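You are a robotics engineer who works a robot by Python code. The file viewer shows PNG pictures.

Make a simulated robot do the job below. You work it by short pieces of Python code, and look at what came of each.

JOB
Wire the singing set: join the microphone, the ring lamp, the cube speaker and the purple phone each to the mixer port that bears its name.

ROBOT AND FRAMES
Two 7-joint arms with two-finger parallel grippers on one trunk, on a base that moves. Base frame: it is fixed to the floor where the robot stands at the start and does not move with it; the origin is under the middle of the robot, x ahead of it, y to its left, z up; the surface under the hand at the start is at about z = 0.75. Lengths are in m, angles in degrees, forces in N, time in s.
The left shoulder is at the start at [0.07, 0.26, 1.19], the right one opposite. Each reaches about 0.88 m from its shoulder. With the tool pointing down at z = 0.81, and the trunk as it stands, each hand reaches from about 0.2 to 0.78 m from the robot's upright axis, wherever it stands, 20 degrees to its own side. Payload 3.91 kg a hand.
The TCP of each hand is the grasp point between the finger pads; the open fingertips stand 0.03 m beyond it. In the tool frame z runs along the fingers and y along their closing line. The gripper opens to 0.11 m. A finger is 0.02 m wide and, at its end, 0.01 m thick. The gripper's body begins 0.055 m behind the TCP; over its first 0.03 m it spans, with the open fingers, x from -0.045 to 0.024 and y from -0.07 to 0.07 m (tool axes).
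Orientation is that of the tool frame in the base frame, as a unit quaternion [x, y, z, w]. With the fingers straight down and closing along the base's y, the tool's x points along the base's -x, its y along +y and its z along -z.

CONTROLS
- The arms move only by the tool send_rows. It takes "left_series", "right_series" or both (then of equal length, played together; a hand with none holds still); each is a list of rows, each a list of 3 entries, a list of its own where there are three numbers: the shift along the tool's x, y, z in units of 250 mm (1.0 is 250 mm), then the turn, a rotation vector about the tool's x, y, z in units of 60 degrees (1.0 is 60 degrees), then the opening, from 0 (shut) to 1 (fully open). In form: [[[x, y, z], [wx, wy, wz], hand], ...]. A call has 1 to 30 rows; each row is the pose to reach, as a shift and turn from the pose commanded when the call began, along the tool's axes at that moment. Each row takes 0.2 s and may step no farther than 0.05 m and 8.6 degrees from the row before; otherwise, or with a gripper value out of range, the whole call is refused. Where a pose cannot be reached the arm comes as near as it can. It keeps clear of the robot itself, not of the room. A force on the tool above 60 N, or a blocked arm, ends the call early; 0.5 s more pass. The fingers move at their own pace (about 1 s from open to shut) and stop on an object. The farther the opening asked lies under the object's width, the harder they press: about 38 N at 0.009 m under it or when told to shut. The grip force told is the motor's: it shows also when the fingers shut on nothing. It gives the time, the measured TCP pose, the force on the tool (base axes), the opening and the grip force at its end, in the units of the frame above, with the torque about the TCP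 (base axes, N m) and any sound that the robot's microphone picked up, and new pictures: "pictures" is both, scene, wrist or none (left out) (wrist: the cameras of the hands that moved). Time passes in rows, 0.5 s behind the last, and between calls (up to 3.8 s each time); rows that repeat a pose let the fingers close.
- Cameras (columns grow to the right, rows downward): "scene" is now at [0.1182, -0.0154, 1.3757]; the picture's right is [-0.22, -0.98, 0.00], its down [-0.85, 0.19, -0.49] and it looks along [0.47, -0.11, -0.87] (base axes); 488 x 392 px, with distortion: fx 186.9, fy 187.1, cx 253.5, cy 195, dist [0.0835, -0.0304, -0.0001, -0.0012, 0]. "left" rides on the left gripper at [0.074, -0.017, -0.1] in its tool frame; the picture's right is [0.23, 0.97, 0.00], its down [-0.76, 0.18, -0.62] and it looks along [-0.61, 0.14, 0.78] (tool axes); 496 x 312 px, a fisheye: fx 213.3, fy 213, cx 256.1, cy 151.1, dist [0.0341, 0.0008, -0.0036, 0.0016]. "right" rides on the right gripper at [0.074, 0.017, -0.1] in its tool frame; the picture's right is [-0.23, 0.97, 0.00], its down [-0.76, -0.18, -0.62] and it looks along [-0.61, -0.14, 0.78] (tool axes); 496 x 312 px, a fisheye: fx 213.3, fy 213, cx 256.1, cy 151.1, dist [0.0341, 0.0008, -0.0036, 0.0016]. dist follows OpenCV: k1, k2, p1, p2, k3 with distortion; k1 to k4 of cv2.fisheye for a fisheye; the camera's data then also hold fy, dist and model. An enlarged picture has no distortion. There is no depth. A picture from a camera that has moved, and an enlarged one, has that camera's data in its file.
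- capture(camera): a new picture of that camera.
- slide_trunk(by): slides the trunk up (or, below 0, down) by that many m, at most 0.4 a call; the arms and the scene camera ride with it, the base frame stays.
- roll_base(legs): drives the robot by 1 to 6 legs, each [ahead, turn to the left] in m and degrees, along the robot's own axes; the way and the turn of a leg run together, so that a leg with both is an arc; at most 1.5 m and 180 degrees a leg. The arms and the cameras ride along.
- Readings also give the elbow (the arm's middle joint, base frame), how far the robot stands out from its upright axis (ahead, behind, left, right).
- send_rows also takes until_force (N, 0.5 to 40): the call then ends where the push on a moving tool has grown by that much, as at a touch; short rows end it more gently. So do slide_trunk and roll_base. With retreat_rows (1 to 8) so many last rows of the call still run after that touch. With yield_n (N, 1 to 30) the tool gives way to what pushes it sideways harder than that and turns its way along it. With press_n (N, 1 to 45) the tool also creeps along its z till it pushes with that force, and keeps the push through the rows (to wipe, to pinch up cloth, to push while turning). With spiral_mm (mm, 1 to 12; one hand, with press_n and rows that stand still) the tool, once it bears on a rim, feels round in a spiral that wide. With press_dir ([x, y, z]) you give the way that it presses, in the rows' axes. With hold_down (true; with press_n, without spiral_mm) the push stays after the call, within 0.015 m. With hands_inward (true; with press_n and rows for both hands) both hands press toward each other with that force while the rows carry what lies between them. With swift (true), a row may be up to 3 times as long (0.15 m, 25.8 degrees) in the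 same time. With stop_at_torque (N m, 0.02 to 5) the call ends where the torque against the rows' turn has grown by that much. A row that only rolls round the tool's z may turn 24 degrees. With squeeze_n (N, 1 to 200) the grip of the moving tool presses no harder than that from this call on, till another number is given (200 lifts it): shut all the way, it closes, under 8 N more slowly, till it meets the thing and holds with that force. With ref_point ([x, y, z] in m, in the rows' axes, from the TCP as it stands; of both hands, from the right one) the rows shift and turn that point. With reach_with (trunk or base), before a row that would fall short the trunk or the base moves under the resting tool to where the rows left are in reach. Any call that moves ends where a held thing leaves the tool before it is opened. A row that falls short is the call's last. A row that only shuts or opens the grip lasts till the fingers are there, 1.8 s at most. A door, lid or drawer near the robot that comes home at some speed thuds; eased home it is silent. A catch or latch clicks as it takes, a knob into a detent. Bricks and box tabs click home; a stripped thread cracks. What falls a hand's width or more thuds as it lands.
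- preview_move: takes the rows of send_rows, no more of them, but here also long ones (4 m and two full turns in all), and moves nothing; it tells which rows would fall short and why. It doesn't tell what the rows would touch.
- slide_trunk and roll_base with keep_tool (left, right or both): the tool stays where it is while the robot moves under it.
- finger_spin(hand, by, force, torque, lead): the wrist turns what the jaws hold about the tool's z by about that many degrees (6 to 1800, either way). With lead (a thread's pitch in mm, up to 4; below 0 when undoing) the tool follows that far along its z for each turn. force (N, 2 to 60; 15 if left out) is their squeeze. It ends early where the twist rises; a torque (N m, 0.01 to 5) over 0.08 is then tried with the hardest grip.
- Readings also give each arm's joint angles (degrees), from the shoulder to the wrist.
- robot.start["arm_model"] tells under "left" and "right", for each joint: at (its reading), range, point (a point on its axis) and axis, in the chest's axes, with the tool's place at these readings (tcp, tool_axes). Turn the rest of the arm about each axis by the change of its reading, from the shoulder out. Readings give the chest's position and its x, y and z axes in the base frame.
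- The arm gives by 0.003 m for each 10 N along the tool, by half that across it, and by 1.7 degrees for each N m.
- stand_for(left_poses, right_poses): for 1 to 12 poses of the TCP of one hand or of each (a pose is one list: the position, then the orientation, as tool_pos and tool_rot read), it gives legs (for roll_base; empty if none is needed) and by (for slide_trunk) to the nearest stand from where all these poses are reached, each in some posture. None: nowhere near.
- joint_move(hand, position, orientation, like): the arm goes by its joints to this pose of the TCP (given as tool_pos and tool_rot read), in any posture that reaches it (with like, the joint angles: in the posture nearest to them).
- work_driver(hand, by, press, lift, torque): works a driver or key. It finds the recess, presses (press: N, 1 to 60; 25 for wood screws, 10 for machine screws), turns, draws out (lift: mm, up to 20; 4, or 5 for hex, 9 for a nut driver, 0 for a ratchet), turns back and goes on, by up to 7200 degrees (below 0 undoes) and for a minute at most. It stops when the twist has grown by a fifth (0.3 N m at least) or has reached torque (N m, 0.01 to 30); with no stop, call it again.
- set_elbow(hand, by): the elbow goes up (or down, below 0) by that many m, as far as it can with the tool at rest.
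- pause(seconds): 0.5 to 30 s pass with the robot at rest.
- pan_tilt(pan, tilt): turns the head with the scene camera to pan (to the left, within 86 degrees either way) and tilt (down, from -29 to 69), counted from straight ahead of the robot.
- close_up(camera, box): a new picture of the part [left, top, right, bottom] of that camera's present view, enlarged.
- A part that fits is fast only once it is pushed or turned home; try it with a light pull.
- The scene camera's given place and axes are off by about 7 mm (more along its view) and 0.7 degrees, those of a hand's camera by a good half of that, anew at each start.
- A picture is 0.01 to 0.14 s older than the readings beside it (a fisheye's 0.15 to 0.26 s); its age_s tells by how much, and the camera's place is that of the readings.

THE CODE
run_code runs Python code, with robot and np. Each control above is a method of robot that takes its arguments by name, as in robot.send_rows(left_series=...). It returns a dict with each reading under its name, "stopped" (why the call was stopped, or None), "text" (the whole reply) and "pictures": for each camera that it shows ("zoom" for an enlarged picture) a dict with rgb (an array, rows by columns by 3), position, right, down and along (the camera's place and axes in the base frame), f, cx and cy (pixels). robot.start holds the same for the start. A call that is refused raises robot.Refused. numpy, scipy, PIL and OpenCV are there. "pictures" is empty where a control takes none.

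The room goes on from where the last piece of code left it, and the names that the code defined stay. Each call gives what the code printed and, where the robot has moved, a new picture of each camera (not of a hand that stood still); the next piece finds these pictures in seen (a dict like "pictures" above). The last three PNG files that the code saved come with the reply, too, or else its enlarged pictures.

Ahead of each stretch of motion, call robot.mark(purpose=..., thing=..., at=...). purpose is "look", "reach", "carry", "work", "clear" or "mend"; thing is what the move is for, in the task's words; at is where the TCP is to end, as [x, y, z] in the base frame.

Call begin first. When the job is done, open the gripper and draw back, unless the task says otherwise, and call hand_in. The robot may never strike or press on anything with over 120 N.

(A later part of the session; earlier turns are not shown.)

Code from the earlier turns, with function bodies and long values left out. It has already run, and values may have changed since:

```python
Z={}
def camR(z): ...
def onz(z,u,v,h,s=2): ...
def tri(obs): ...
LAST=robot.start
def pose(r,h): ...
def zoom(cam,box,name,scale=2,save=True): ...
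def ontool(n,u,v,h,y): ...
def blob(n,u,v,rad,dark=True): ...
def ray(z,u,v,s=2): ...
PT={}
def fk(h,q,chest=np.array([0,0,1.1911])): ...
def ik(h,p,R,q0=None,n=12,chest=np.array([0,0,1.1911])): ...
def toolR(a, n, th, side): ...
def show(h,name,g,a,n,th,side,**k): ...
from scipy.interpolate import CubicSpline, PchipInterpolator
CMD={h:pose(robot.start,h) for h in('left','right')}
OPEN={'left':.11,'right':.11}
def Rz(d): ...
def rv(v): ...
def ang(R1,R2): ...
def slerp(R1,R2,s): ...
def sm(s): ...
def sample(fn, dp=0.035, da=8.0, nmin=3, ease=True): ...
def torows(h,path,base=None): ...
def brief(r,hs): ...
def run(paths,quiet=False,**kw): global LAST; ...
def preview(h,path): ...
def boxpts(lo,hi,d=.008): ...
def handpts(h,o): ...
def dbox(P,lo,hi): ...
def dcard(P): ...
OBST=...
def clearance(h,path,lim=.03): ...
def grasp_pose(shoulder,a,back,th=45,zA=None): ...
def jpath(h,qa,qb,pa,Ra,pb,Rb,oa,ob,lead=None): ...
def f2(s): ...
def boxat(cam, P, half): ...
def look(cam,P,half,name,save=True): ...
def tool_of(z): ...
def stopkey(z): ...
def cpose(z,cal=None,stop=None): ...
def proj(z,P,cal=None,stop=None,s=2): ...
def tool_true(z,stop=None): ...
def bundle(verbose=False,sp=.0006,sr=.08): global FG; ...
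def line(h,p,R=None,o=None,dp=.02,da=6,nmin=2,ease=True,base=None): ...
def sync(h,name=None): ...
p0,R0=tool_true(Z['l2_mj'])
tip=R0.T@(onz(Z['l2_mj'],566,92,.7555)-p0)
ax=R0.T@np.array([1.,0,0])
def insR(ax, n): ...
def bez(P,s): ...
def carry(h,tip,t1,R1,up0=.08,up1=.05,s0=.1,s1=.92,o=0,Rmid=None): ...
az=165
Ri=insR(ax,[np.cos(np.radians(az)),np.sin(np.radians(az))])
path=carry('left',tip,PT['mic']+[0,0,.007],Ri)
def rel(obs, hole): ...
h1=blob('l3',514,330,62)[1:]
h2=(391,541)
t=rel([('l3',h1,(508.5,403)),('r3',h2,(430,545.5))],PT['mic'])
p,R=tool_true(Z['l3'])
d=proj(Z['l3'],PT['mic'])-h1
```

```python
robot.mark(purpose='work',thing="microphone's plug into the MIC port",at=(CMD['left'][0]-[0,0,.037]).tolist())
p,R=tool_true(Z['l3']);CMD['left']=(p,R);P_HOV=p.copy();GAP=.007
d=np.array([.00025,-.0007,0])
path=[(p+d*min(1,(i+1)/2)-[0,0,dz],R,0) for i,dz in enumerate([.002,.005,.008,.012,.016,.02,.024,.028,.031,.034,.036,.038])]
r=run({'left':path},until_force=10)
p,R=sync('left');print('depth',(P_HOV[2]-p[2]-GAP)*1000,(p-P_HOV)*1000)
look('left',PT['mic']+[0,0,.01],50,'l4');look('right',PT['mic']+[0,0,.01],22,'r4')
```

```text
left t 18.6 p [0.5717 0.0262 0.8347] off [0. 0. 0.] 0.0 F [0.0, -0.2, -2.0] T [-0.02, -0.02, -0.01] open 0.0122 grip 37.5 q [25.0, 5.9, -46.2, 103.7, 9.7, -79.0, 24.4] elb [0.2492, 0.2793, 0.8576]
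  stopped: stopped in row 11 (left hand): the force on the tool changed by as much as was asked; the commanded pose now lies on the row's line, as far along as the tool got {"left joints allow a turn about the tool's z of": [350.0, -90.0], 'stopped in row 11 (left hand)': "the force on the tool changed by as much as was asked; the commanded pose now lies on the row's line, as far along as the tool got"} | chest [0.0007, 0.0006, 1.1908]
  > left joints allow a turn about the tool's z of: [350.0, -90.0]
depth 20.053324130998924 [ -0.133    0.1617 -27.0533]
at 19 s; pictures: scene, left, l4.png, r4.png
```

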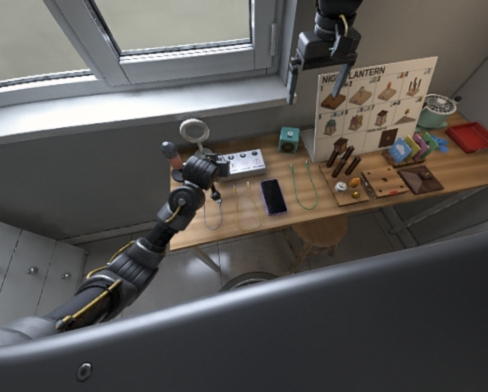

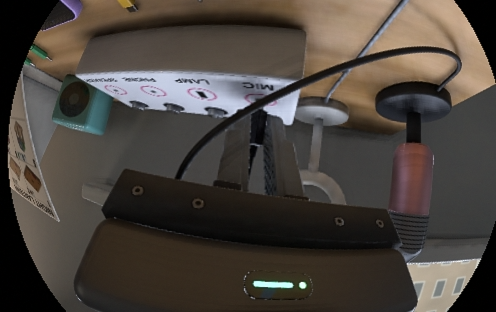

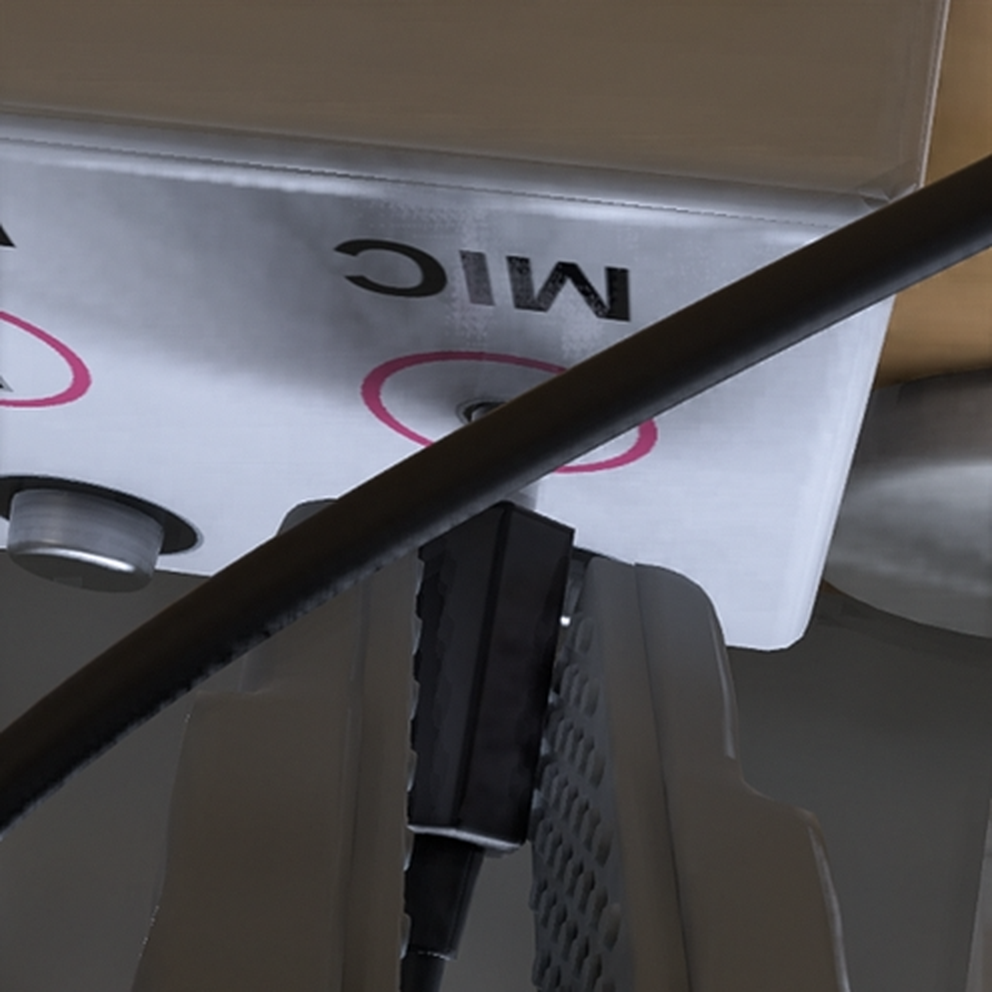

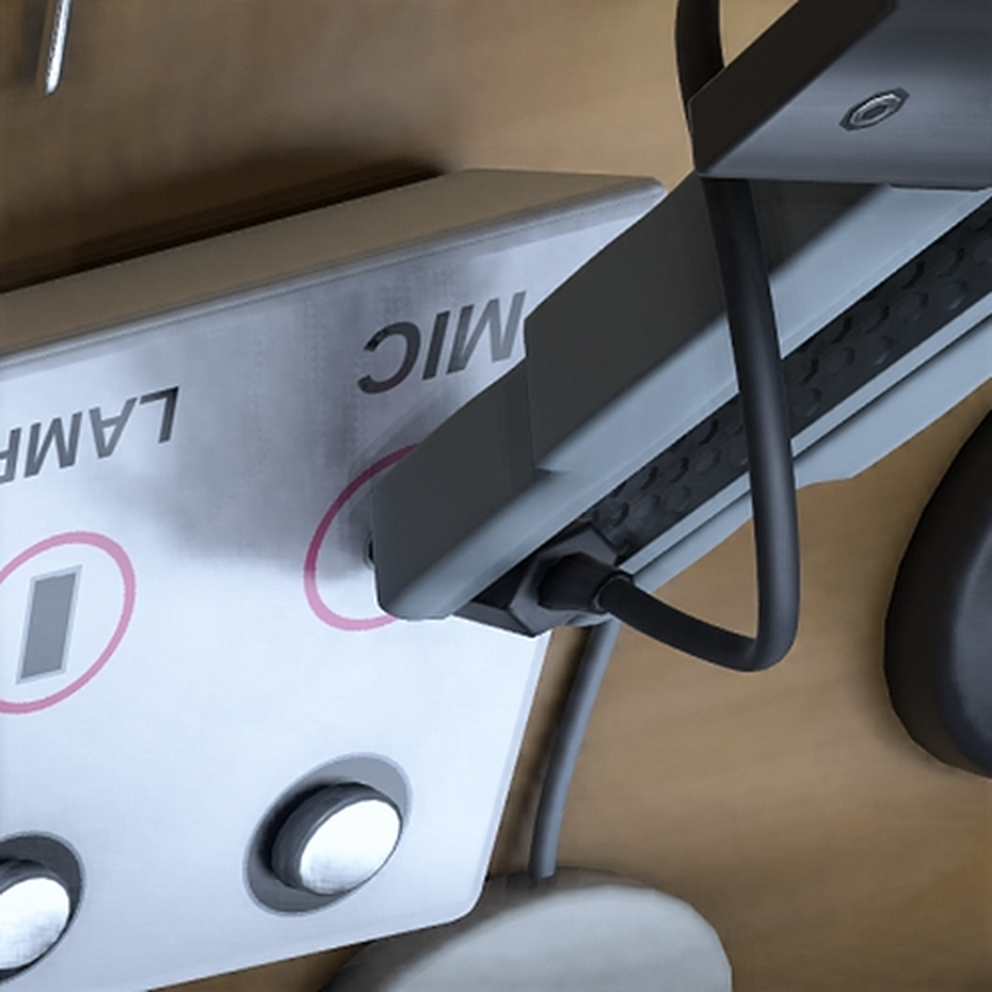

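```python
def press(h,d,N,rows=7,**kw):
    p,R=CMD[h];d=np.array(d,float);d/=np.linalg.norm(d)
    return run({h:[(p,R,OPEN[h])]*rows},press_n=N,press_dir=[float(x) for x in R.T@d],**kw)
nv=np.array([np.cos(np.radians(165)),np.sin(np.radians(165)),0])
r=press('left',np.array([0,0,-1])-.07*nv,22)
p,R=sync('left');print('depth',(P_HOV[2]-p[2]-GAP)*1000,(p-P_HOV)*1000,ang(R,Ri))
look('left',PT['mic']+[0,0,.01],40,'l5');look('right',PT['mic']+[0,0,.01],22,'r5')
```

```text
left t 20.2 p [0.5709 0.0272 0.8244] off [0. 0. 0.] 0.0 F [-2.1, 3.7, 20.2] T [0.15, -0.23, 0.11] open 0.0122 grip 37.9 q [24.9, 6.4, -47.4, 102.2, 10.6, -76.7, 24.9] elb [0.2483, 0.2787, 0.8545]
  stopped: None {'left_mean force': [-1.16, 2.63, 10.82], 'right_mean force': [-0.13, 0.15, 0.23], "left joints allow a turn about the tool's z of": [350.0, -70.0], 'heard': 'snap'} | chest [-0.002, 0.0014, 1.193]
  > left_mean force: [-1.16, 2.63, 10.82]
  > right_mean force: [-0.13, 0.15, 0.23]
  > left joints allow a turn about the tool's z of: [350.0, -70.0]
  > heard: snap
depth 29.657994087824886 [ -0.1306   0.5437 -36.658 ] 0.5853472693642392
at 20 s; pictures: scene, left, l5.png, r5.png
```

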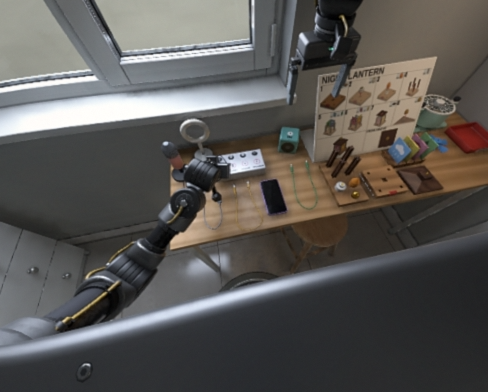

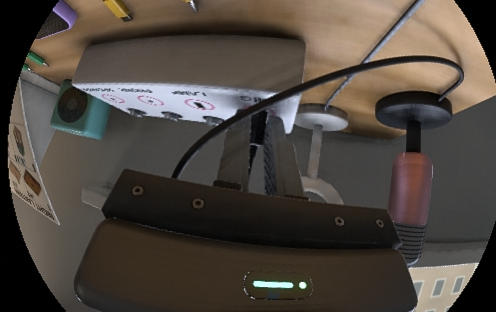

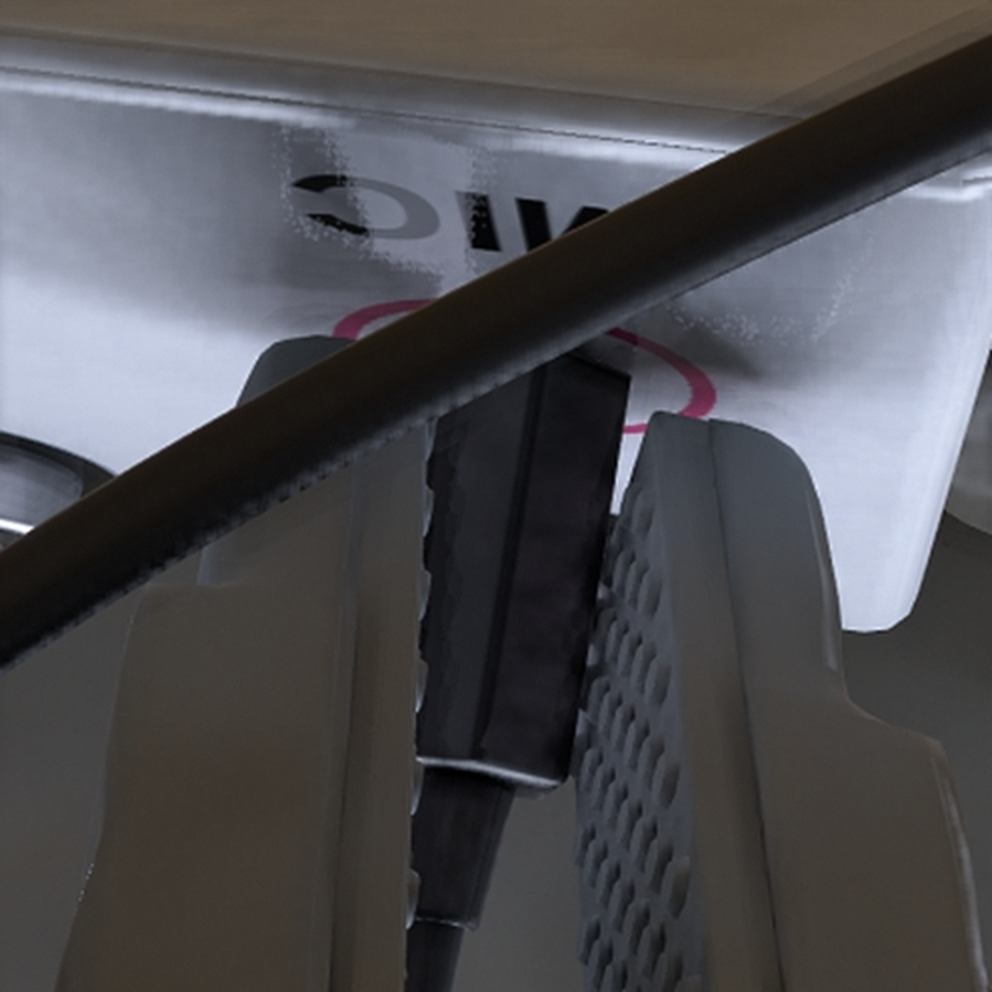

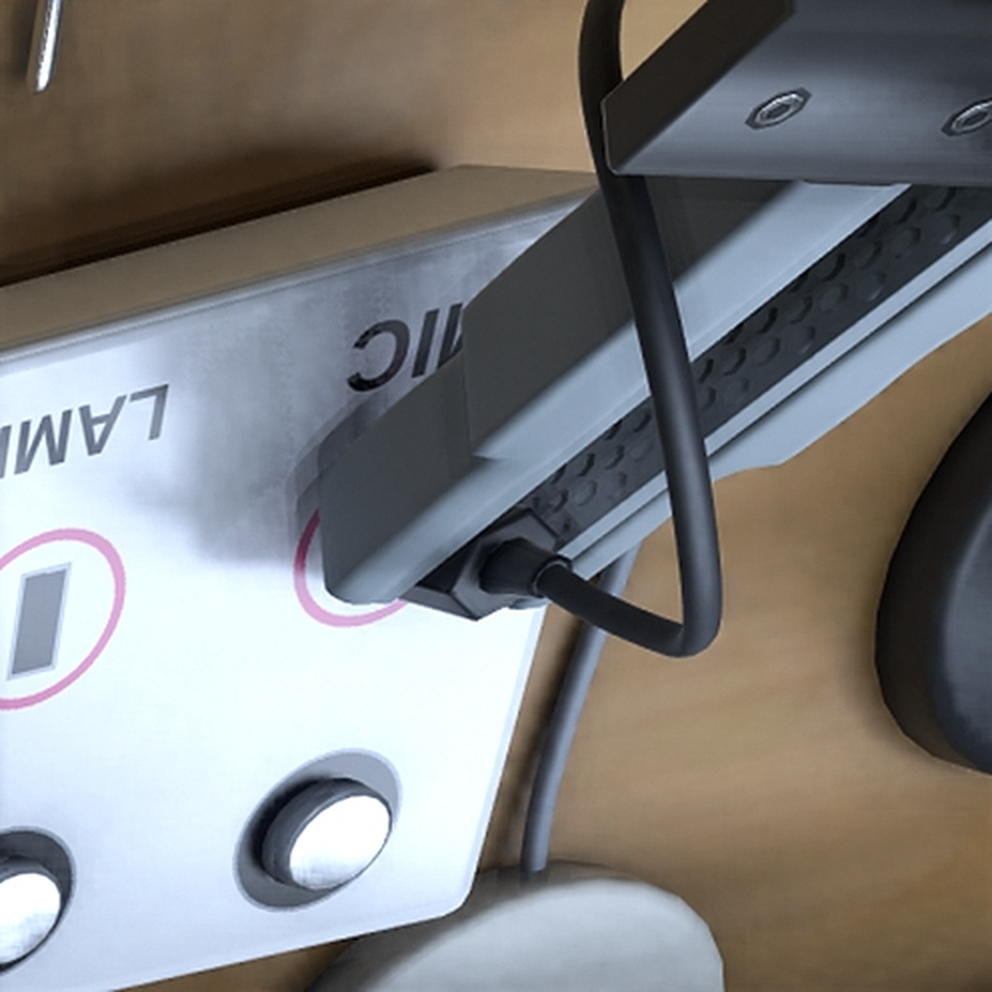

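```python
def pull(h,d,rows=3):
    p,R=CMD[h];r=run({h:[(p+np.array(d),R,OPEN[h])]*rows});q,_=sync(h);print('moved mm',(q-p)*1000);return r
r=pull('left',[0,0,.0012])
```

```text
left t 20.9 p [0.5709 0.0272 0.8244] off [ 0.3  1.7 -1.2] 0.14 F [-4.2, 2.8, 17.4] T [0.12, -0.24, 0.07] open 0.0122 grip 38.1 q [24.9, 6.4, -47.4, 102.3, 10.6, -76.7, 24.9] elb [0.2485, 0.2816, 0.8564]
  stopped: None {'left_mean force': [-3.01, 3.33, 18.01], 'right_mean force': [-0.44, 0.43, -0.05], "left joints allow a turn about the tool's z of": [350.0, -70.0]} | chest [-0.0018, 0.0015, 1.1928]
  > left_mean force: [-3.01, 3.33, 18.01]
  > right_mean force: [-0.44, 0.43, -0.05]
  > left joints allow a turn about the tool's z of: [350.0, -70.0]
moved mm [-0.004  -0.0024 -0.0414]
at 21 s; pictures: scene
```

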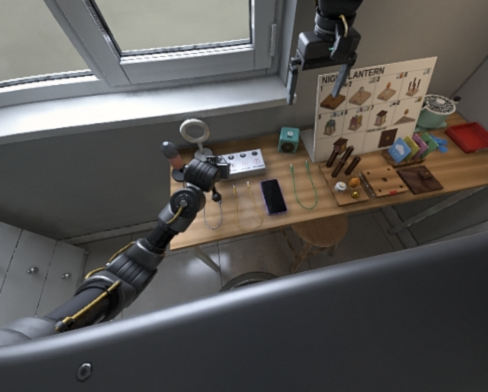

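```python
pb=CMD['left'][0].copy()
r=press('left',np.array([0,0,1])+.07*nv,3,rows=6)
p,R=sync('left');print('moved',(p-pb)*1000,'depth',(P_HOV[2]-p[2]-GAP)*1000)
```

```text
left t 22.3 p [0.5709 0.0248 0.827 ] off [0. 0. 0.] 0.0 F [-0.1, -0.3, -6.1] T [0.12, 0.04, 0.0] open 0.0122 grip 38.1 q [24.5, 5.5, -45.7, 102.8, 9.5, -78.4, 24.2] elb [0.247, 0.2752, 0.8549]
  stopped: None {'left_mean force': [-0.7, 1.59, -0.53], 'right_mean force': [-0.01, 0.2, 0.14], "left joints allow a turn about the tool's z of": [350.0, -80.0]} | chest [0.0012, -0.0003, 1.1911]
  > left_mean force: [-0.7, 1.59, -0.53]
  > right_mean force: [-0.01, 0.2, 0.14]
  > left joints allow a turn about the tool's z of: [350.0, -80.0]
moved [ 1.0267 -0.317   3.8059] depth 25.893563075949373
at 22 s; pictures: scene
```

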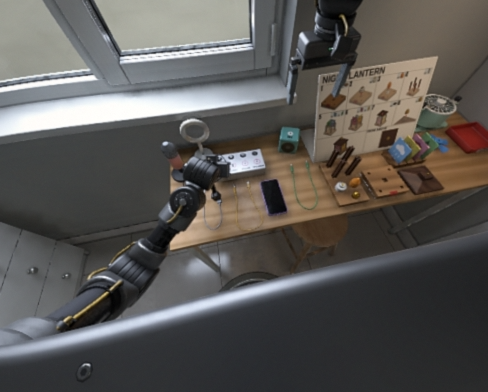

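```python
look('left',PT['mic']+[0,0,.01],40,'l6');look('right',PT['mic']+[0,0,.01],22,'r6')
```

```text
at 22 s; pictures: l6.png, r6.png
```

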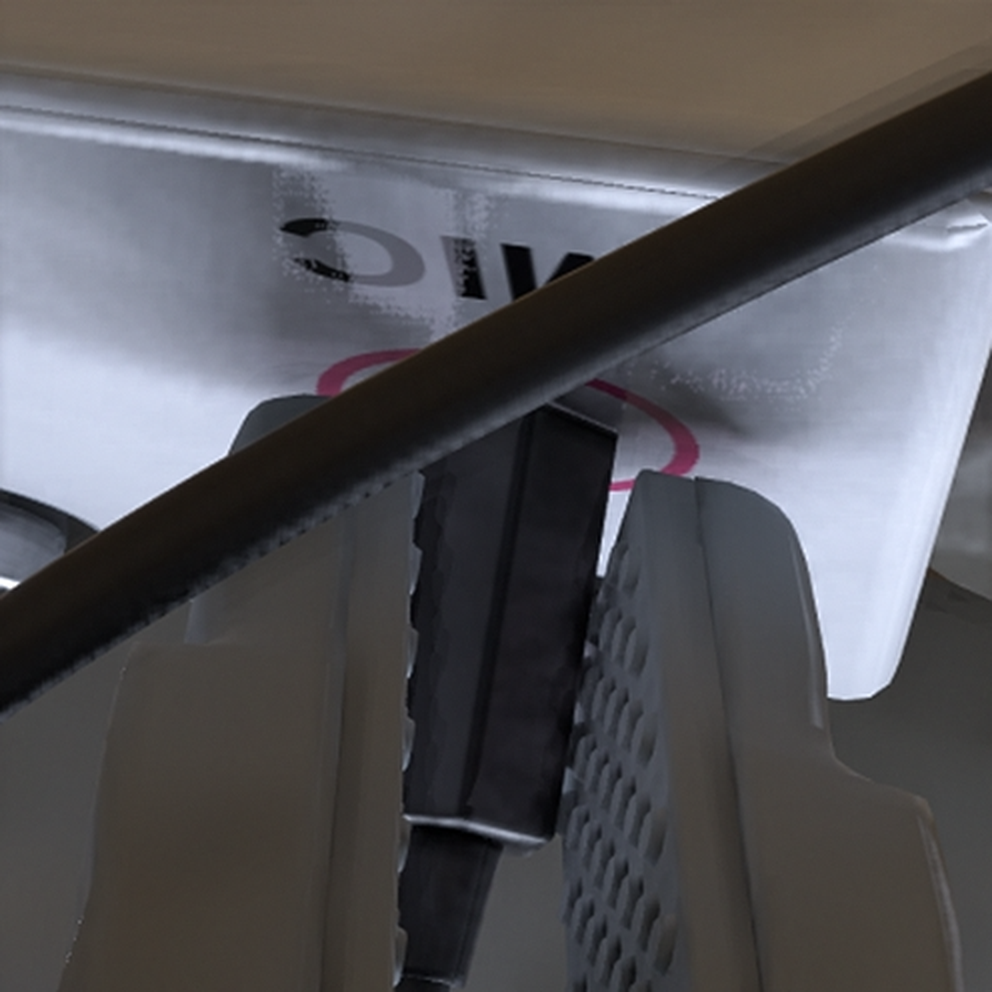

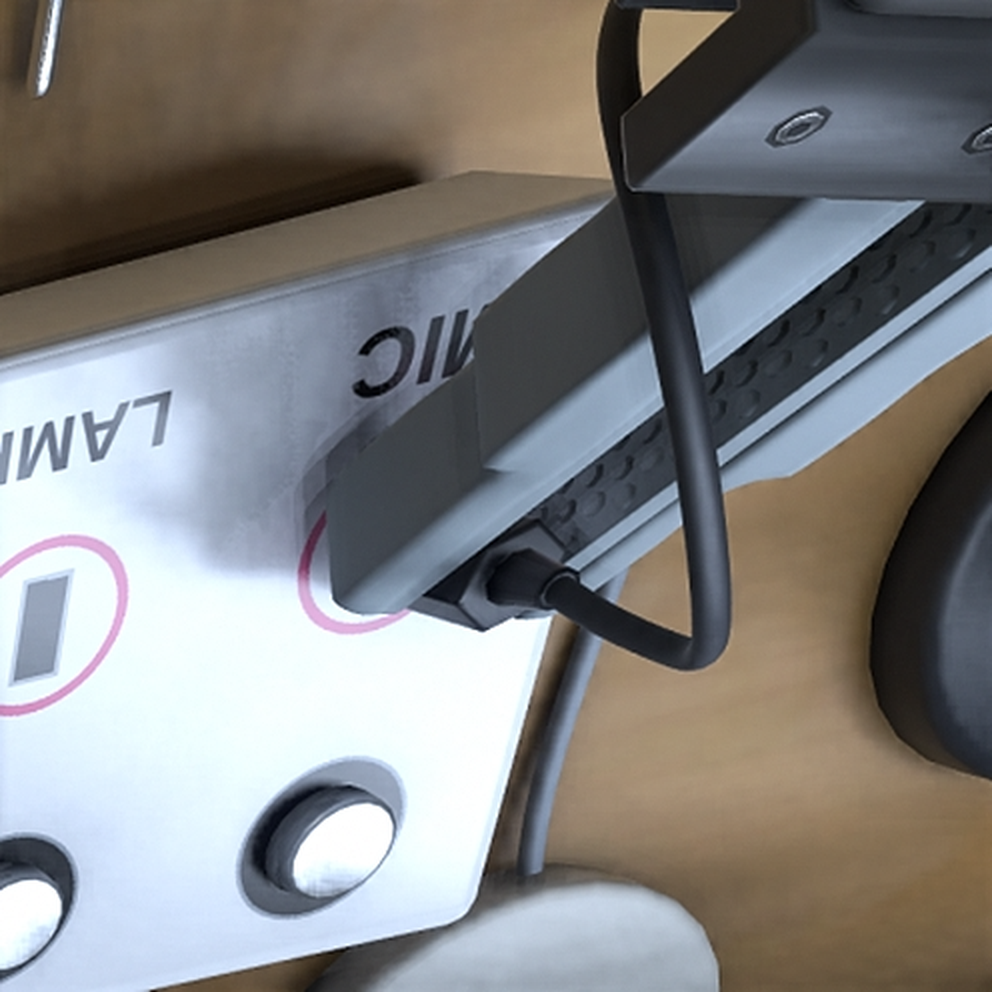

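```python
p,R=CMD['left']
r=run({'left':[(p-np.array([0.0004,0,.0046])*s,R,0) for s in(.35,.7,1,1)]})
p,R=sync('left');print('depth',(P_HOV[2]-p[2]-GAP)*1000)
def tiltR(az,tilt):
    # camera under the hand, fingers leaning toward azimuth az
    a=np.radians(az);t=np.radians(tilt);z=np.array([np.cos(a)*np.sin(t),np.sin(a)*np.sin(t),-np.cos(t)]);y=np.array([-np.sin(a),np.cos(a),0]);return np.array([np.cross(y,z),y,z]).T
PARK=(np.array([.46,.23,.98]),tiltR(-50,30))
def leave(h,p1,R1,o0,o1,back=.1,s0=.3,via=None):
    p,R=CMD[h]
    def f(s):
        return bez([p,p-R[:,2]*back]+([] if via is None else via)+[p1],s),slerp(R,R1,sm((s-s0)/(1-s0))),o0+(o1-o0)*sm((s-.4)/.6)
    return sample(f,dp=.025,da=7.5)
path=[(p,R,.024)]*2+leave('left',*PARK,.024,.024,back=.13)
clearance('left',path[3:]);preview('left',path)
```

```text
left t 23.2 p [0.5714 0.0258 0.825 ] off [0.1 0.7 1.4] 0.36 F [1.7, 1.5, 1.3] T [0.04, -0.11, 0.01] open 0.0122 grip 38.0 q [24.3, 5.7, -45.9, 102.6, 9.7, -77.5, 24.4] elb [0.246, 0.2769, 0.8551]
  stopped: None {"left joints allow a turn about the tool's z of": [350.0, -80.0]} | chest [-0.0002, -0.0006, 1.191]
  > left joints allow a turn about the tool's z of: [350.0, -80.0]
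depth 28.67444590348923
clearance {('fing', 'mixer'): (0.0258, 0)}
16 left hand would fall short: row 9, 10, 11, 12, 13, 14, 15, 16 (row 9: the arm would meet the robot's body; short by 0.01 m and 3.0 degrees; another posture of the arm reaches the last pose; with reach_with the robot looks for a place from which the rows are in reach)
at 23 s; pictures: scene
```

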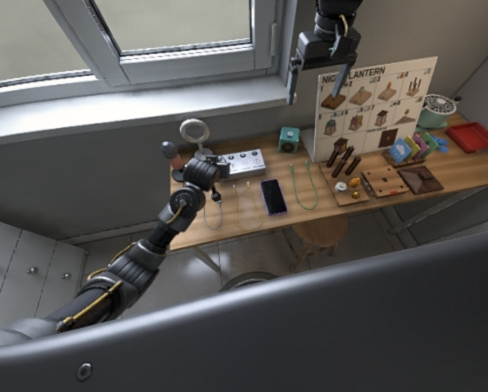

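```python
for park,back,s0 in(((np.array([.46,.23,.98]),tiltR(-50,30)),.1,.1),((np.array([.48,.23,.98]),tiltR(-30,25)),.1,.1),((np.array([.48,.23,.98]),tiltR(-15,30)),.1,.1),((np.array([.5,.23,1.0]),tiltR(-50,20)),.08,.1)):
    path=[(p,R,.024)]*2+leave('left',*park,.024,.024,back=back,s0=s0)
    clearance('left',path[3:]);preview('left',path)
    print([ (np.round(x[1]),x[2]) for x in ik('left',*park,q0=LAST['left_joint angles'],n=1)])
```

```text
clearance {('fing', 'mixer'): (0.0253, 0)}
16 every row is in reach
[]
clearance {('fing', 'mixer'): (0.0267, 0)}
15 every row is in reach
[]
clearance {('fing', 'mixer'): (0.0268, 0)}
15 left hand would fall short: row 9, 10, 11, 12, 13, 14, 15 (row 9: the arm would meet the robot's body; short by 0.022 m and 2.0 degrees; another posture of the arm reaches the last pose; with reach_with the robot looks for a place from which the rows are in reach)
[]
clearance {('fing', 'mixer'): (0.0256, 0)}
16 every row is in reach
[]
at 23 s; pictures: scene
```

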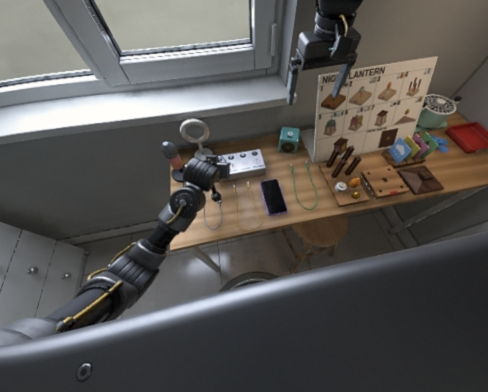

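```python
robot.mark(purpose='clear',thing="microphone's plug",at=PARK[0].tolist())
path=[(p,R,.024)]*3+leave('left',*PARK,.024,.024,back=.1,s0=.1)
r=run({'left':path})
zoom('scene',[155,120,315,248],'s7');look('left',[.52,.04,.77],70,'l7')
```

```text
left t 29.6 p [0.4599 0.2285 0.9799] off [-0.1 -1.5 -0.1] 0.27 F [-0.4, 0.5, 0.3] T [-0.01, -0.03, -0.01] open 0.024 grip 0.1 q [90.1, 55.3, -83.4, 133.9, -68.4, -9.8, 117.4] elb [0.3097, 0.5512, 1.1952]
  stopped: None {"left joints allow a turn about the tool's z of": [280.0, -50.0]} | chest [0.001, 0.0001, 1.1886]
  > left joints allow a turn about the tool's z of: [280.0, -50.0]
at 30 s; pictures: scene, left, s7.png, l7.png
```

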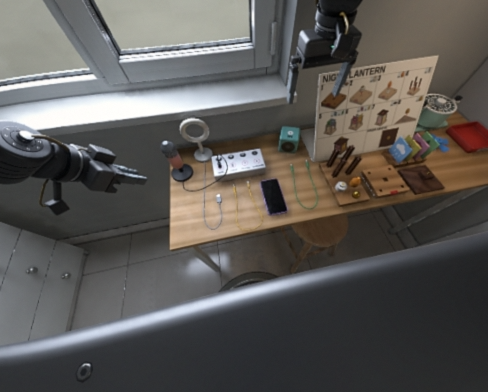

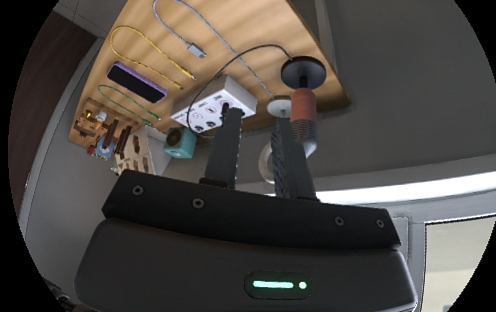

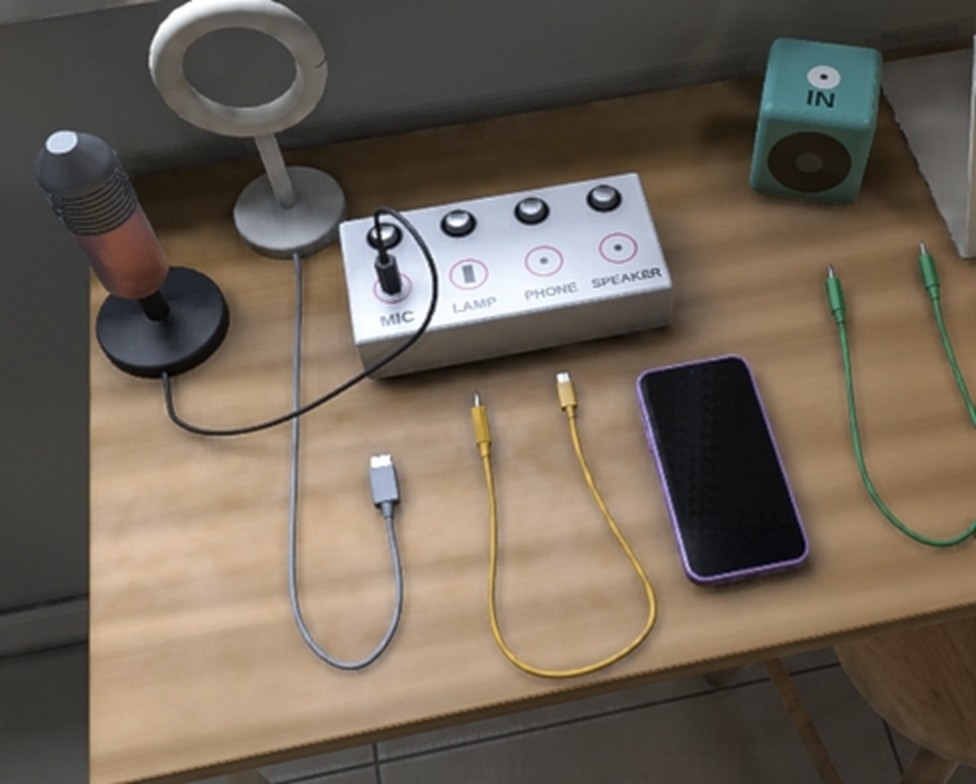

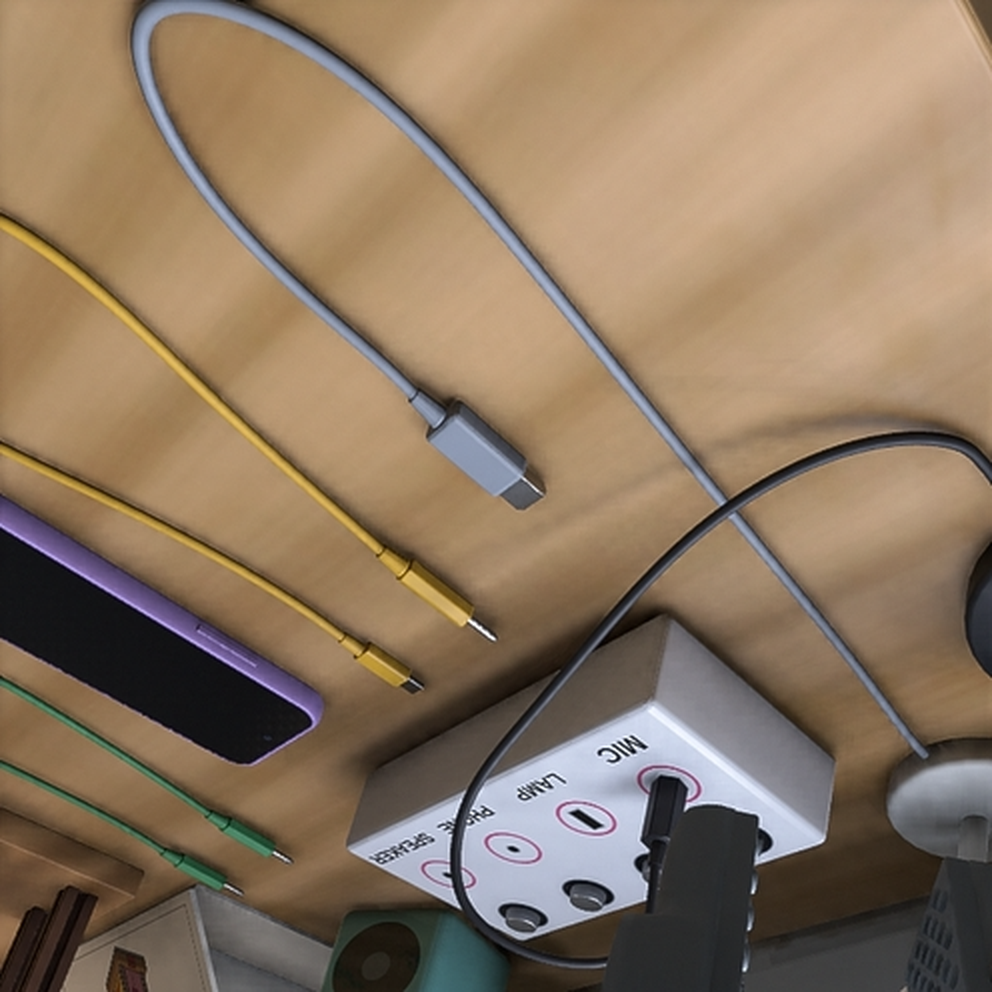

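```python
def curve3d(n1,pl1,n2,pl2):
    pl2=np.array(pl2,float);t=np.r_[0,np.cumsum(np.linalg.norm(np.diff(pl2,axis=0),axis=1))];D=CubicSpline(t,pl2)(np.linspace(0,t[-1],400))
    R2=[ray(Z[n2],*q) for q in D];out=[]
    for u,v in pl1:
        o,d=ray(Z[n1],u,v);nn=np.cross(d,R2[0][0]-o);s=np.array([nn@x[1] for x in R2])
        c=[tri([(n1,u,v),(n2,*D[i])])[0] for i in np.where(s[:-1]*s[1:]<0)[0]];print((u,v),[np.round(x,3) for x in c if .74<x[2]<1.05])
curve3d('s7',[(380,213),(405,222),(428,258),(436,295),(418,333),(370,370),(300,411),(230,433),(180,425)],'l7',[(605,963),(540,956),(480,925),(457,865),(470,800),(515,735),(580,660),(650,578),(730,507),(820,458),(920,438),(985,465)])
look('scene',[.592,-.05,.7925],40,'s8');look('right',[.592,-.05,.7925],36,'r8');look('left',[.592,-.07,.7925],26,'l8')
```

```text
(380, 213) []
(405, 222) [array([0.573, 0.002, 0.87 ])]
(428, 258) [array([ 0.546, -0.007,  0.868])]
(436, 295) [array([ 0.532, -0.007,  0.853])]
(418, 333) [array([0.523, 0.007, 0.833])]
(370, 370) [array([0.522, 0.039, 0.807])]
(300, 411) [array([0.519, 0.085, 0.783])]
(230, 433) [array([0.516, 0.128, 0.778]), array([0.529, 0.134, 0.758])]
(180, 425) [array([0.48 , 0.137, 0.849]), array([0.544, 0.164, 0.754])]
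at 30 s; pictures: s8.png, r8.png, l8.png
```

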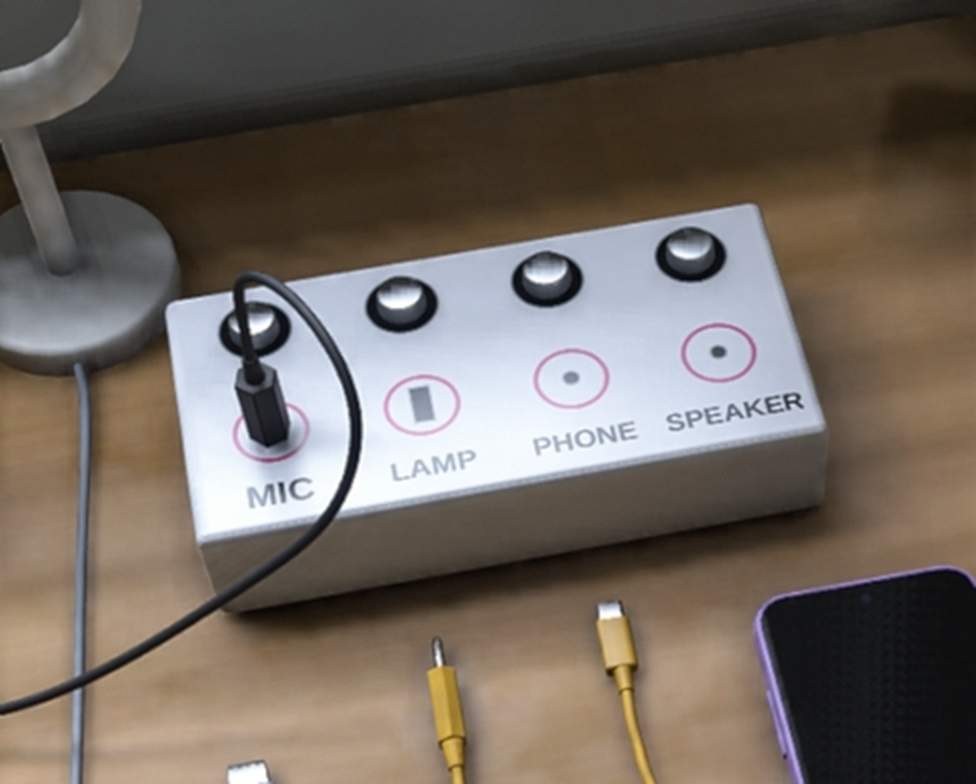

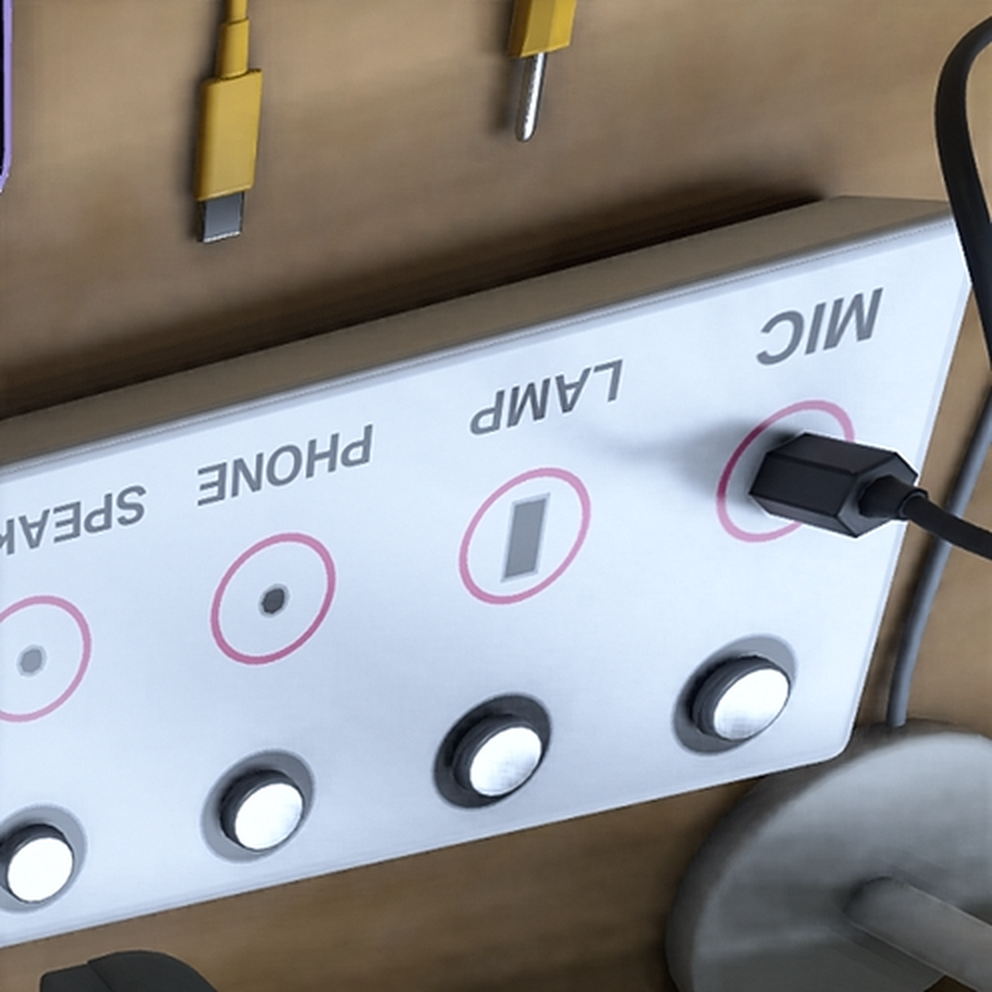

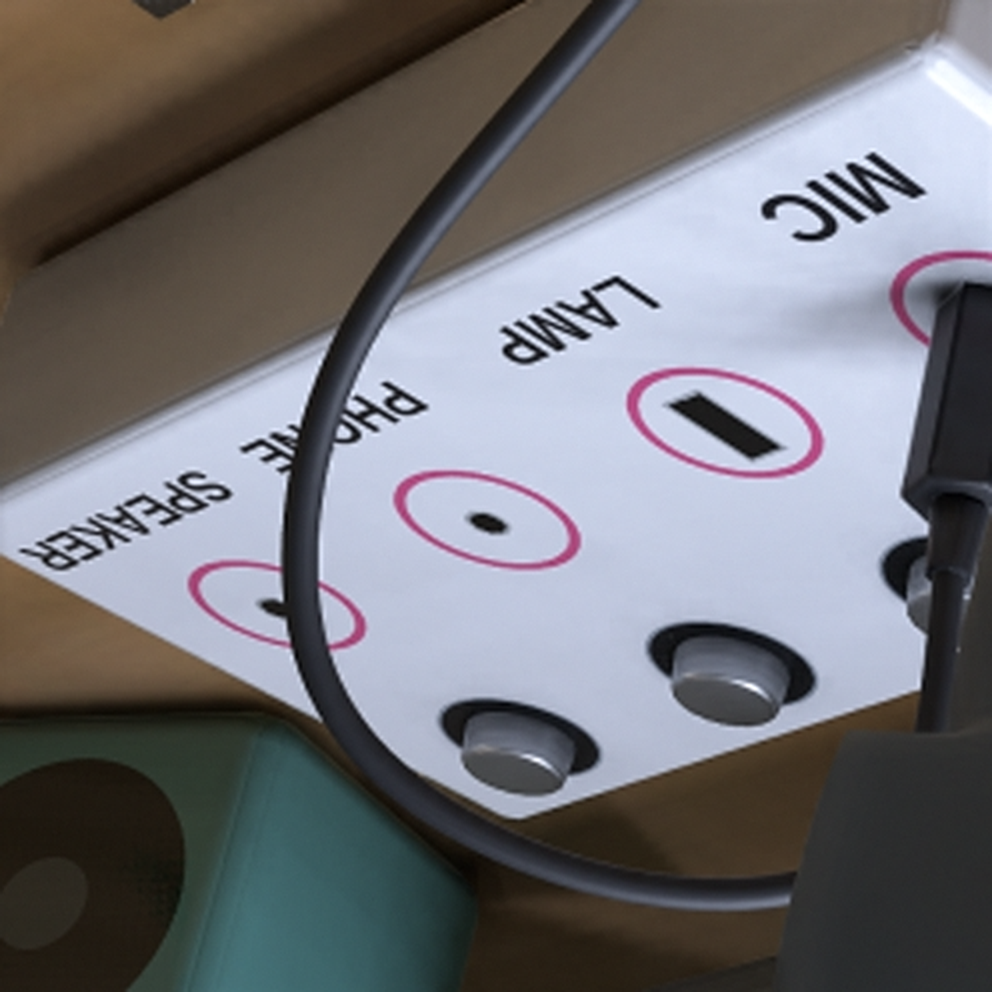

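```python
print('lamp',tri([('s8',422,404),('r8',525.5,536.5),('l8',725,425.5)]),PT['lamp'])
print('phone',tri([blob('s8',571,378,16),blob('r8',274,600,26),blob('l8',487,522,30)]),PT['phone'])
print('spk',tri([blob('s8',718,352,16),blob('r8',31,660,26)]),PT['spk'])
print([onz(Z['l_usb'],u,v,.757) for u,v in((424,200),(570,236),(572,518),(434,484))],[onz(Z['l_usb'],u,v,.755) for u,v in((462,587),(553,612))])
CAB=[np.array([[.591,.019,.83],[.588,.014,.86],[.573,.002,.87],[.546,-.007,.868],[.532,-.007,.853],[.523,.007,.833],[.522,.039,.807],[.519,.085,.783],[.529,.134,.758]])]
def dpoly(P,C):
    D=np.vstack([np.linspace(a,b,8) for a,b in zip(C,C[1:])]);return np.linalg.norm(P[:,None]-D[None],axis=2).min(1)-.002
OBST['miccable']=lambda P:dpoly(P,CAB[0]);OBST['micplug']=lambda P:dbox(P,[.584,.012,.79],[.598,.026,.83])
pg,Rg=grasp_pose([.4875,.0455,0],[1,0,0],.0175);ph=pg+[-.004,0,.032]
p0,R0=sync('right');q0=np.array(LAST['right_joint angles']);sols=ik('right',ph,Rg,n=16)
for s in sols: print(round(s[0]),np.round(s[1]),s[2])
```

```text
lamp (array([ 0.5905, -0.0285,  0.7922]), [np.float64(0.6), np.float64(0.7), np.float64(0.6)]) [ 0.5913 -0.0289  0.7925]
phone (array([ 0.5907, -0.0767,  0.7921]), [np.float64(0.6), np.float64(0.6), np.float64(0.5)]) [ 0.5913 -0.077   0.7924]
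spk (array([ 0.5896, -0.1251,  0.7939]), [np.float64(0.1), np.float64(0.1)]) [ 0.5914 -0.1251  0.7922]
[array([0.4623, 0.039 , 0.757 ]), array([0.4617, 0.054 , 0.757 ]), array([0.4867, 0.0538, 0.757 ]), array([0.4872, 0.0389, 0.757 ])] [array([0.4964, 0.0409, 0.755 ]), array([0.4964, 0.0509, 0.755 ])]
14 [  43.    5.  -87.  107.   -6. -101.  -87.] [ 0.3323 -0.2637  0.9169]
14 [  43.    5.  -86.  106.   -8. -101.  -86.] [ 0.3309 -0.2635  0.9156]
14 [  43.    5.  -86.  106.   -8. -101.  -86.] [ 0.3309 -0.2635  0.9156]
14 [  43.    5.  -86.  106.   -9. -101.  -86.] [ 0.3299 -0.2633  0.9146]
14 [  43.    5.  -85.  106.   -9. -101.  -85.] [ 0.3292 -0.2631  0.914 ]
14 [  43.    5.  -85.  106.  -10. -101.  -85.] [ 0.3291 -0.2631  0.9139]
14 [  48.    5.  -96.  106.   12. -101.  -96.] [ 0.3496 -0.2624  0.9346]
0 [  65.   -8. -131.  100.   84. -110. -130.] [ 0.3981 -0.1843  1.0162]
at 30 s; pictures: none, as the robot has not moved
```

```python
f=jpath('right',q0,sols[0][1],p0,R0,ph,Rg,.11,.032)
def f2(s):
    P,R,o=f(s);L=p0+(ph-p0)*np.array([sm(s*1.2),s,s**1.1])
    return L+(P-L)*np.array([0.1,.2,0.0]),R,o
path=sample(f2)
for p,R,o in path[::3]: print(p,R[:,2])
clearance('right',path,.06);preview('right',path)
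def handgap(ha,path,hb,poseb=None):
    pb,Rb=poseb or CMD[hb];B=np.vstack(list(handpts(hb,OPEN[hb]).values()))@Rb.T+pb
    from scipy.spatial import cKDTree
    T=cKDTree(B);g=[T.query(np.vstack(list(handpts(ha,o).values()))@R.T+p)[0].min() for p,R,o in path];print('hand gap',round(min(g),3),int(np.argmin(g)))
handgap('right',path,'left')
```

```text
[ 0.5433 -0.2552  1.0887] [ 0.0112 -0.0002 -0.9999]
[ 0.5434 -0.232   1.073 ] [ 0.105   0.0184 -0.9943]
[ 0.5396 -0.2048  1.0533] [ 0.2067  0.0711 -0.9758]
[ 0.5316 -0.1748  1.031 ] [ 0.3064  0.1529 -0.9395]
[ 0.5195 -0.1415  1.0056] [ 0.4037  0.2537 -0.879 ]
[ 0.5032 -0.1043  0.9757] [ 0.5027  0.3543 -0.7885]
[ 0.4835 -0.0625  0.9387] [ 0.6125  0.4154 -0.6726]
[ 0.4643 -0.0169  0.8915] [ 0.7295  0.3606 -0.5811]
[0.456  0.0232 0.8414] [ 0.7697  0.1623 -0.6175]
[0.4516 0.0455 0.8098] [ 0.7071 -0.     -0.7071]
clearance {('fing', 'miccable'): (0.0357, 23), ('fing', 'table'): (0.033, 27)}
28 right hand would fall short: row 24, 25, 26, 27, 28 (row 24: joint 2, 5 at its end (1 is at the shoulder); short by 0.007 m and 3.0 degrees; another posture of the arm reaches the last pose; with reach_with the robot looks for a place from which the rows are in reach)
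hand gap 0.112 27
at 30 s; pictures: scene
```

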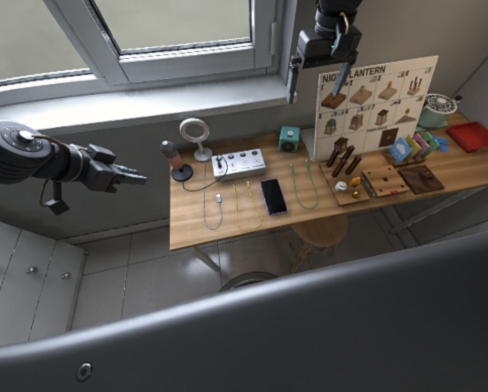

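```python
def ok(h,path):
    if len(path)>30: path=path[::-1][::-(-len(path)//30)][::-1]
    t=robot.preview_move(**{h+'_series':torows(h,path)})['text'].split('\n')[0];return t
cands={}
for w in((.1,.2,.5),(.1,.2,1),(.3,.6,.5),(.3,.6,1),(1,1,1)):
  for lead in(None,[1,1,1,1,1.3,.8,1]):
    f=jpath('right',q0,sols[0][1],p0,R0,ph,Rg,.11,.032,lead)
    def f2(s):
        P,R,o=f(s);L=p0+(ph-p0)*np.array([sm(s*1.2),s,s**1.1])
        return L+(P-L)*np.array(w),R,o
    path=sample(f2);cands[(w,lead is None)]=path;print(w,lead,len(path),ok('right',path)[:130]);clearance('right',path[::2],.03)
```

```text
(0.1, 0.2, 0.5) None 28 right hand would fall short: row 25, 26, 27, 28 (row 25: joint 2, 5 at its end (1 is at the shoulder); short by 0.018 m and 10.0 d
clearance {}
(0.1, 0.2, 0.5) [1, 1, 1, 1, 1.3, 0.8, 1] 27 right hand would fall short: row 22, 23, 24, 25, 26, 27 (row 22: joint 2, 5 at its end (1 is at the shoulder); short by 0.006 m an
clearance {}
(0.1, 0.2, 1) None 28 every row is in reach
clearance {}
(0.1, 0.2, 1) [1, 1, 1, 1, 1.3, 0.8, 1] 27 right hand would fall short: row 22, 23, 24, 25, 26, 27 (row 22: joint 2, 5 at its end (1 is at the shoulder); short by 0.004 m an
clearance {('fing', 'miccable'): (0.0291, 10)}
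(0.3, 0.6, 0.5) None 28 every row is in reach
clearance {('fing', 'miccable'): (0.017, 10)}
(0.3, 0.6, 0.5) [1, 1, 1, 1, 1.3, 0.8, 1] 27 right hand would fall short: row 24, 25, 26, 27 (row 24: joint 2, 5 at its end (1 is at the shoulder); short by 0.018 m and 8.0 de
clearance {('fing', 'miccable'): (0.0163, 10)}
(0.3, 0.6, 1) None 28 every row is in reach
clearance {('fing', 'miccable'): (0.0093, 10)}
(0.3, 0.6, 1) [1, 1, 1, 1, 1.3, 0.8, 1] 27 every row is in reach
clearance {('fing', 'miccable'): (0.0087, 9)}
(1, 1, 1) None 28 every row is in reach
clearance {('fing', 'miccable'): (-0.0004, 9), ('fing', 'micplug'): (0.0056, 9), ('body', 'miccable'): (0.0193, 10), ('fing', 'mixer'): (0.0244, 11)}
(1, 1, 1) [1, 1, 1, 1, 1.3, 0.8, 1] 27 every row is in reach
clearance {('fing', 'miccable'): (-0.0008, 10), ('fing', 'micplug'): (-0.0, 10), ('body', 'miccable'): (0.0227, 10), ('fing', 'mixer'): (0.0218, 11)}
at 30 s; pictures: scene
```

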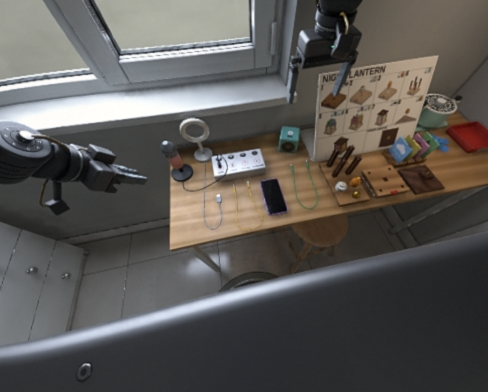

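```python
f=jpath('right',q0,sols[0][1],p0,R0,ph,Rg,.11,.032)
for w in((0.05,.2,1.25),(0.05,.35,1.25),(0.05,.35,1)):
    def f2(s):
        P,R,o=f(s);L=p0+(ph-p0)*np.array([sm(s*1.2),s,s**1.1])
        return L+(P-L)*np.array(w),R,o
    path=sample(f2);cands[w]=path;print(w,len(path),ok('right',path+[(pg,Rg,.032)])[:130]);clearance('right',path,.045)
```

```text
(0.05, 0.2, 1.25) 28 every row is in reach
clearance {('fing', 'miccable'): (0.0298, 19), ('fing', 'table'): (0.033, 27)}
(0.05, 0.35, 1.25) 28 every row is in reach
clearance {('fing', 'miccable'): (0.0252, 18), ('fing', 'table'): (0.033, 27)}
(0.05, 0.35, 1) 28 every row is in reach
clearance {('fing', 'miccable'): (0.0318, 19), ('fing', 'table'): (0.033, 27)}
at 30 s; pictures: scene
```

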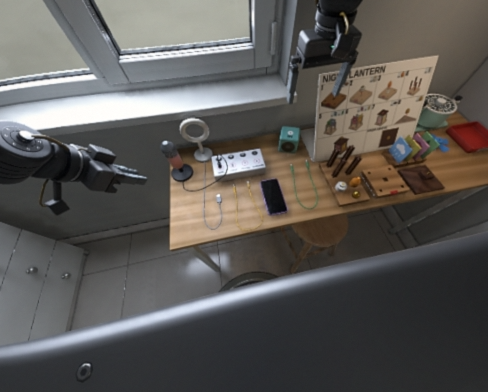

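```python
look('right',[.51,-.38,.8],50,'r_posts');look('scene',[.51,-.38,.8],45,'s_posts')
robot.mark(purpose='reach',thing="ring lamp's plug",at=pg.tolist())
r=run({'right':cands[(0.05,.35,1.25)]})
look('right',[.48,.0455,.753],40,'r9_usb');print(tool_true(Z['r9_usb']))
look('right',[.592,-.06,.7925],45,'r9_mix');look('right',[.51,-.05,.753],45,'r9_y')
```

```text
right t 35.6 p [0.4534 0.0457 0.8089] off [ 1.8  0.2 -0.9] 0.18 F [0.0, 1.0, -1.1] T [-0.02, -0.03, -0.02] open 0.0317 grip 0.2 q [30.2, -2.3, -59.6, 102.6, -63.8, -105.5, -58.6] elb [0.2751, -0.2174, 0.8728]
  stopped: None {"right joints allow a turn about the tool's z of": [40.0, -120.0]} | chest [-0.0005, 0.0006, 1.1917]
  > right joints allow a turn about the tool's z of: [40.0, -120.0]
(array([0.452 , 0.0442, 0.8087]), array([[ 0.7083,  0.0022,  0.7059],
       [ 0.0034, -1.    , -0.0003],
       [ 0.7059,  0.0026, -0.7083]]))
at 36 s; pictures: scene, right, r9_usb.png, r9_mix.png, r9_y.png
```

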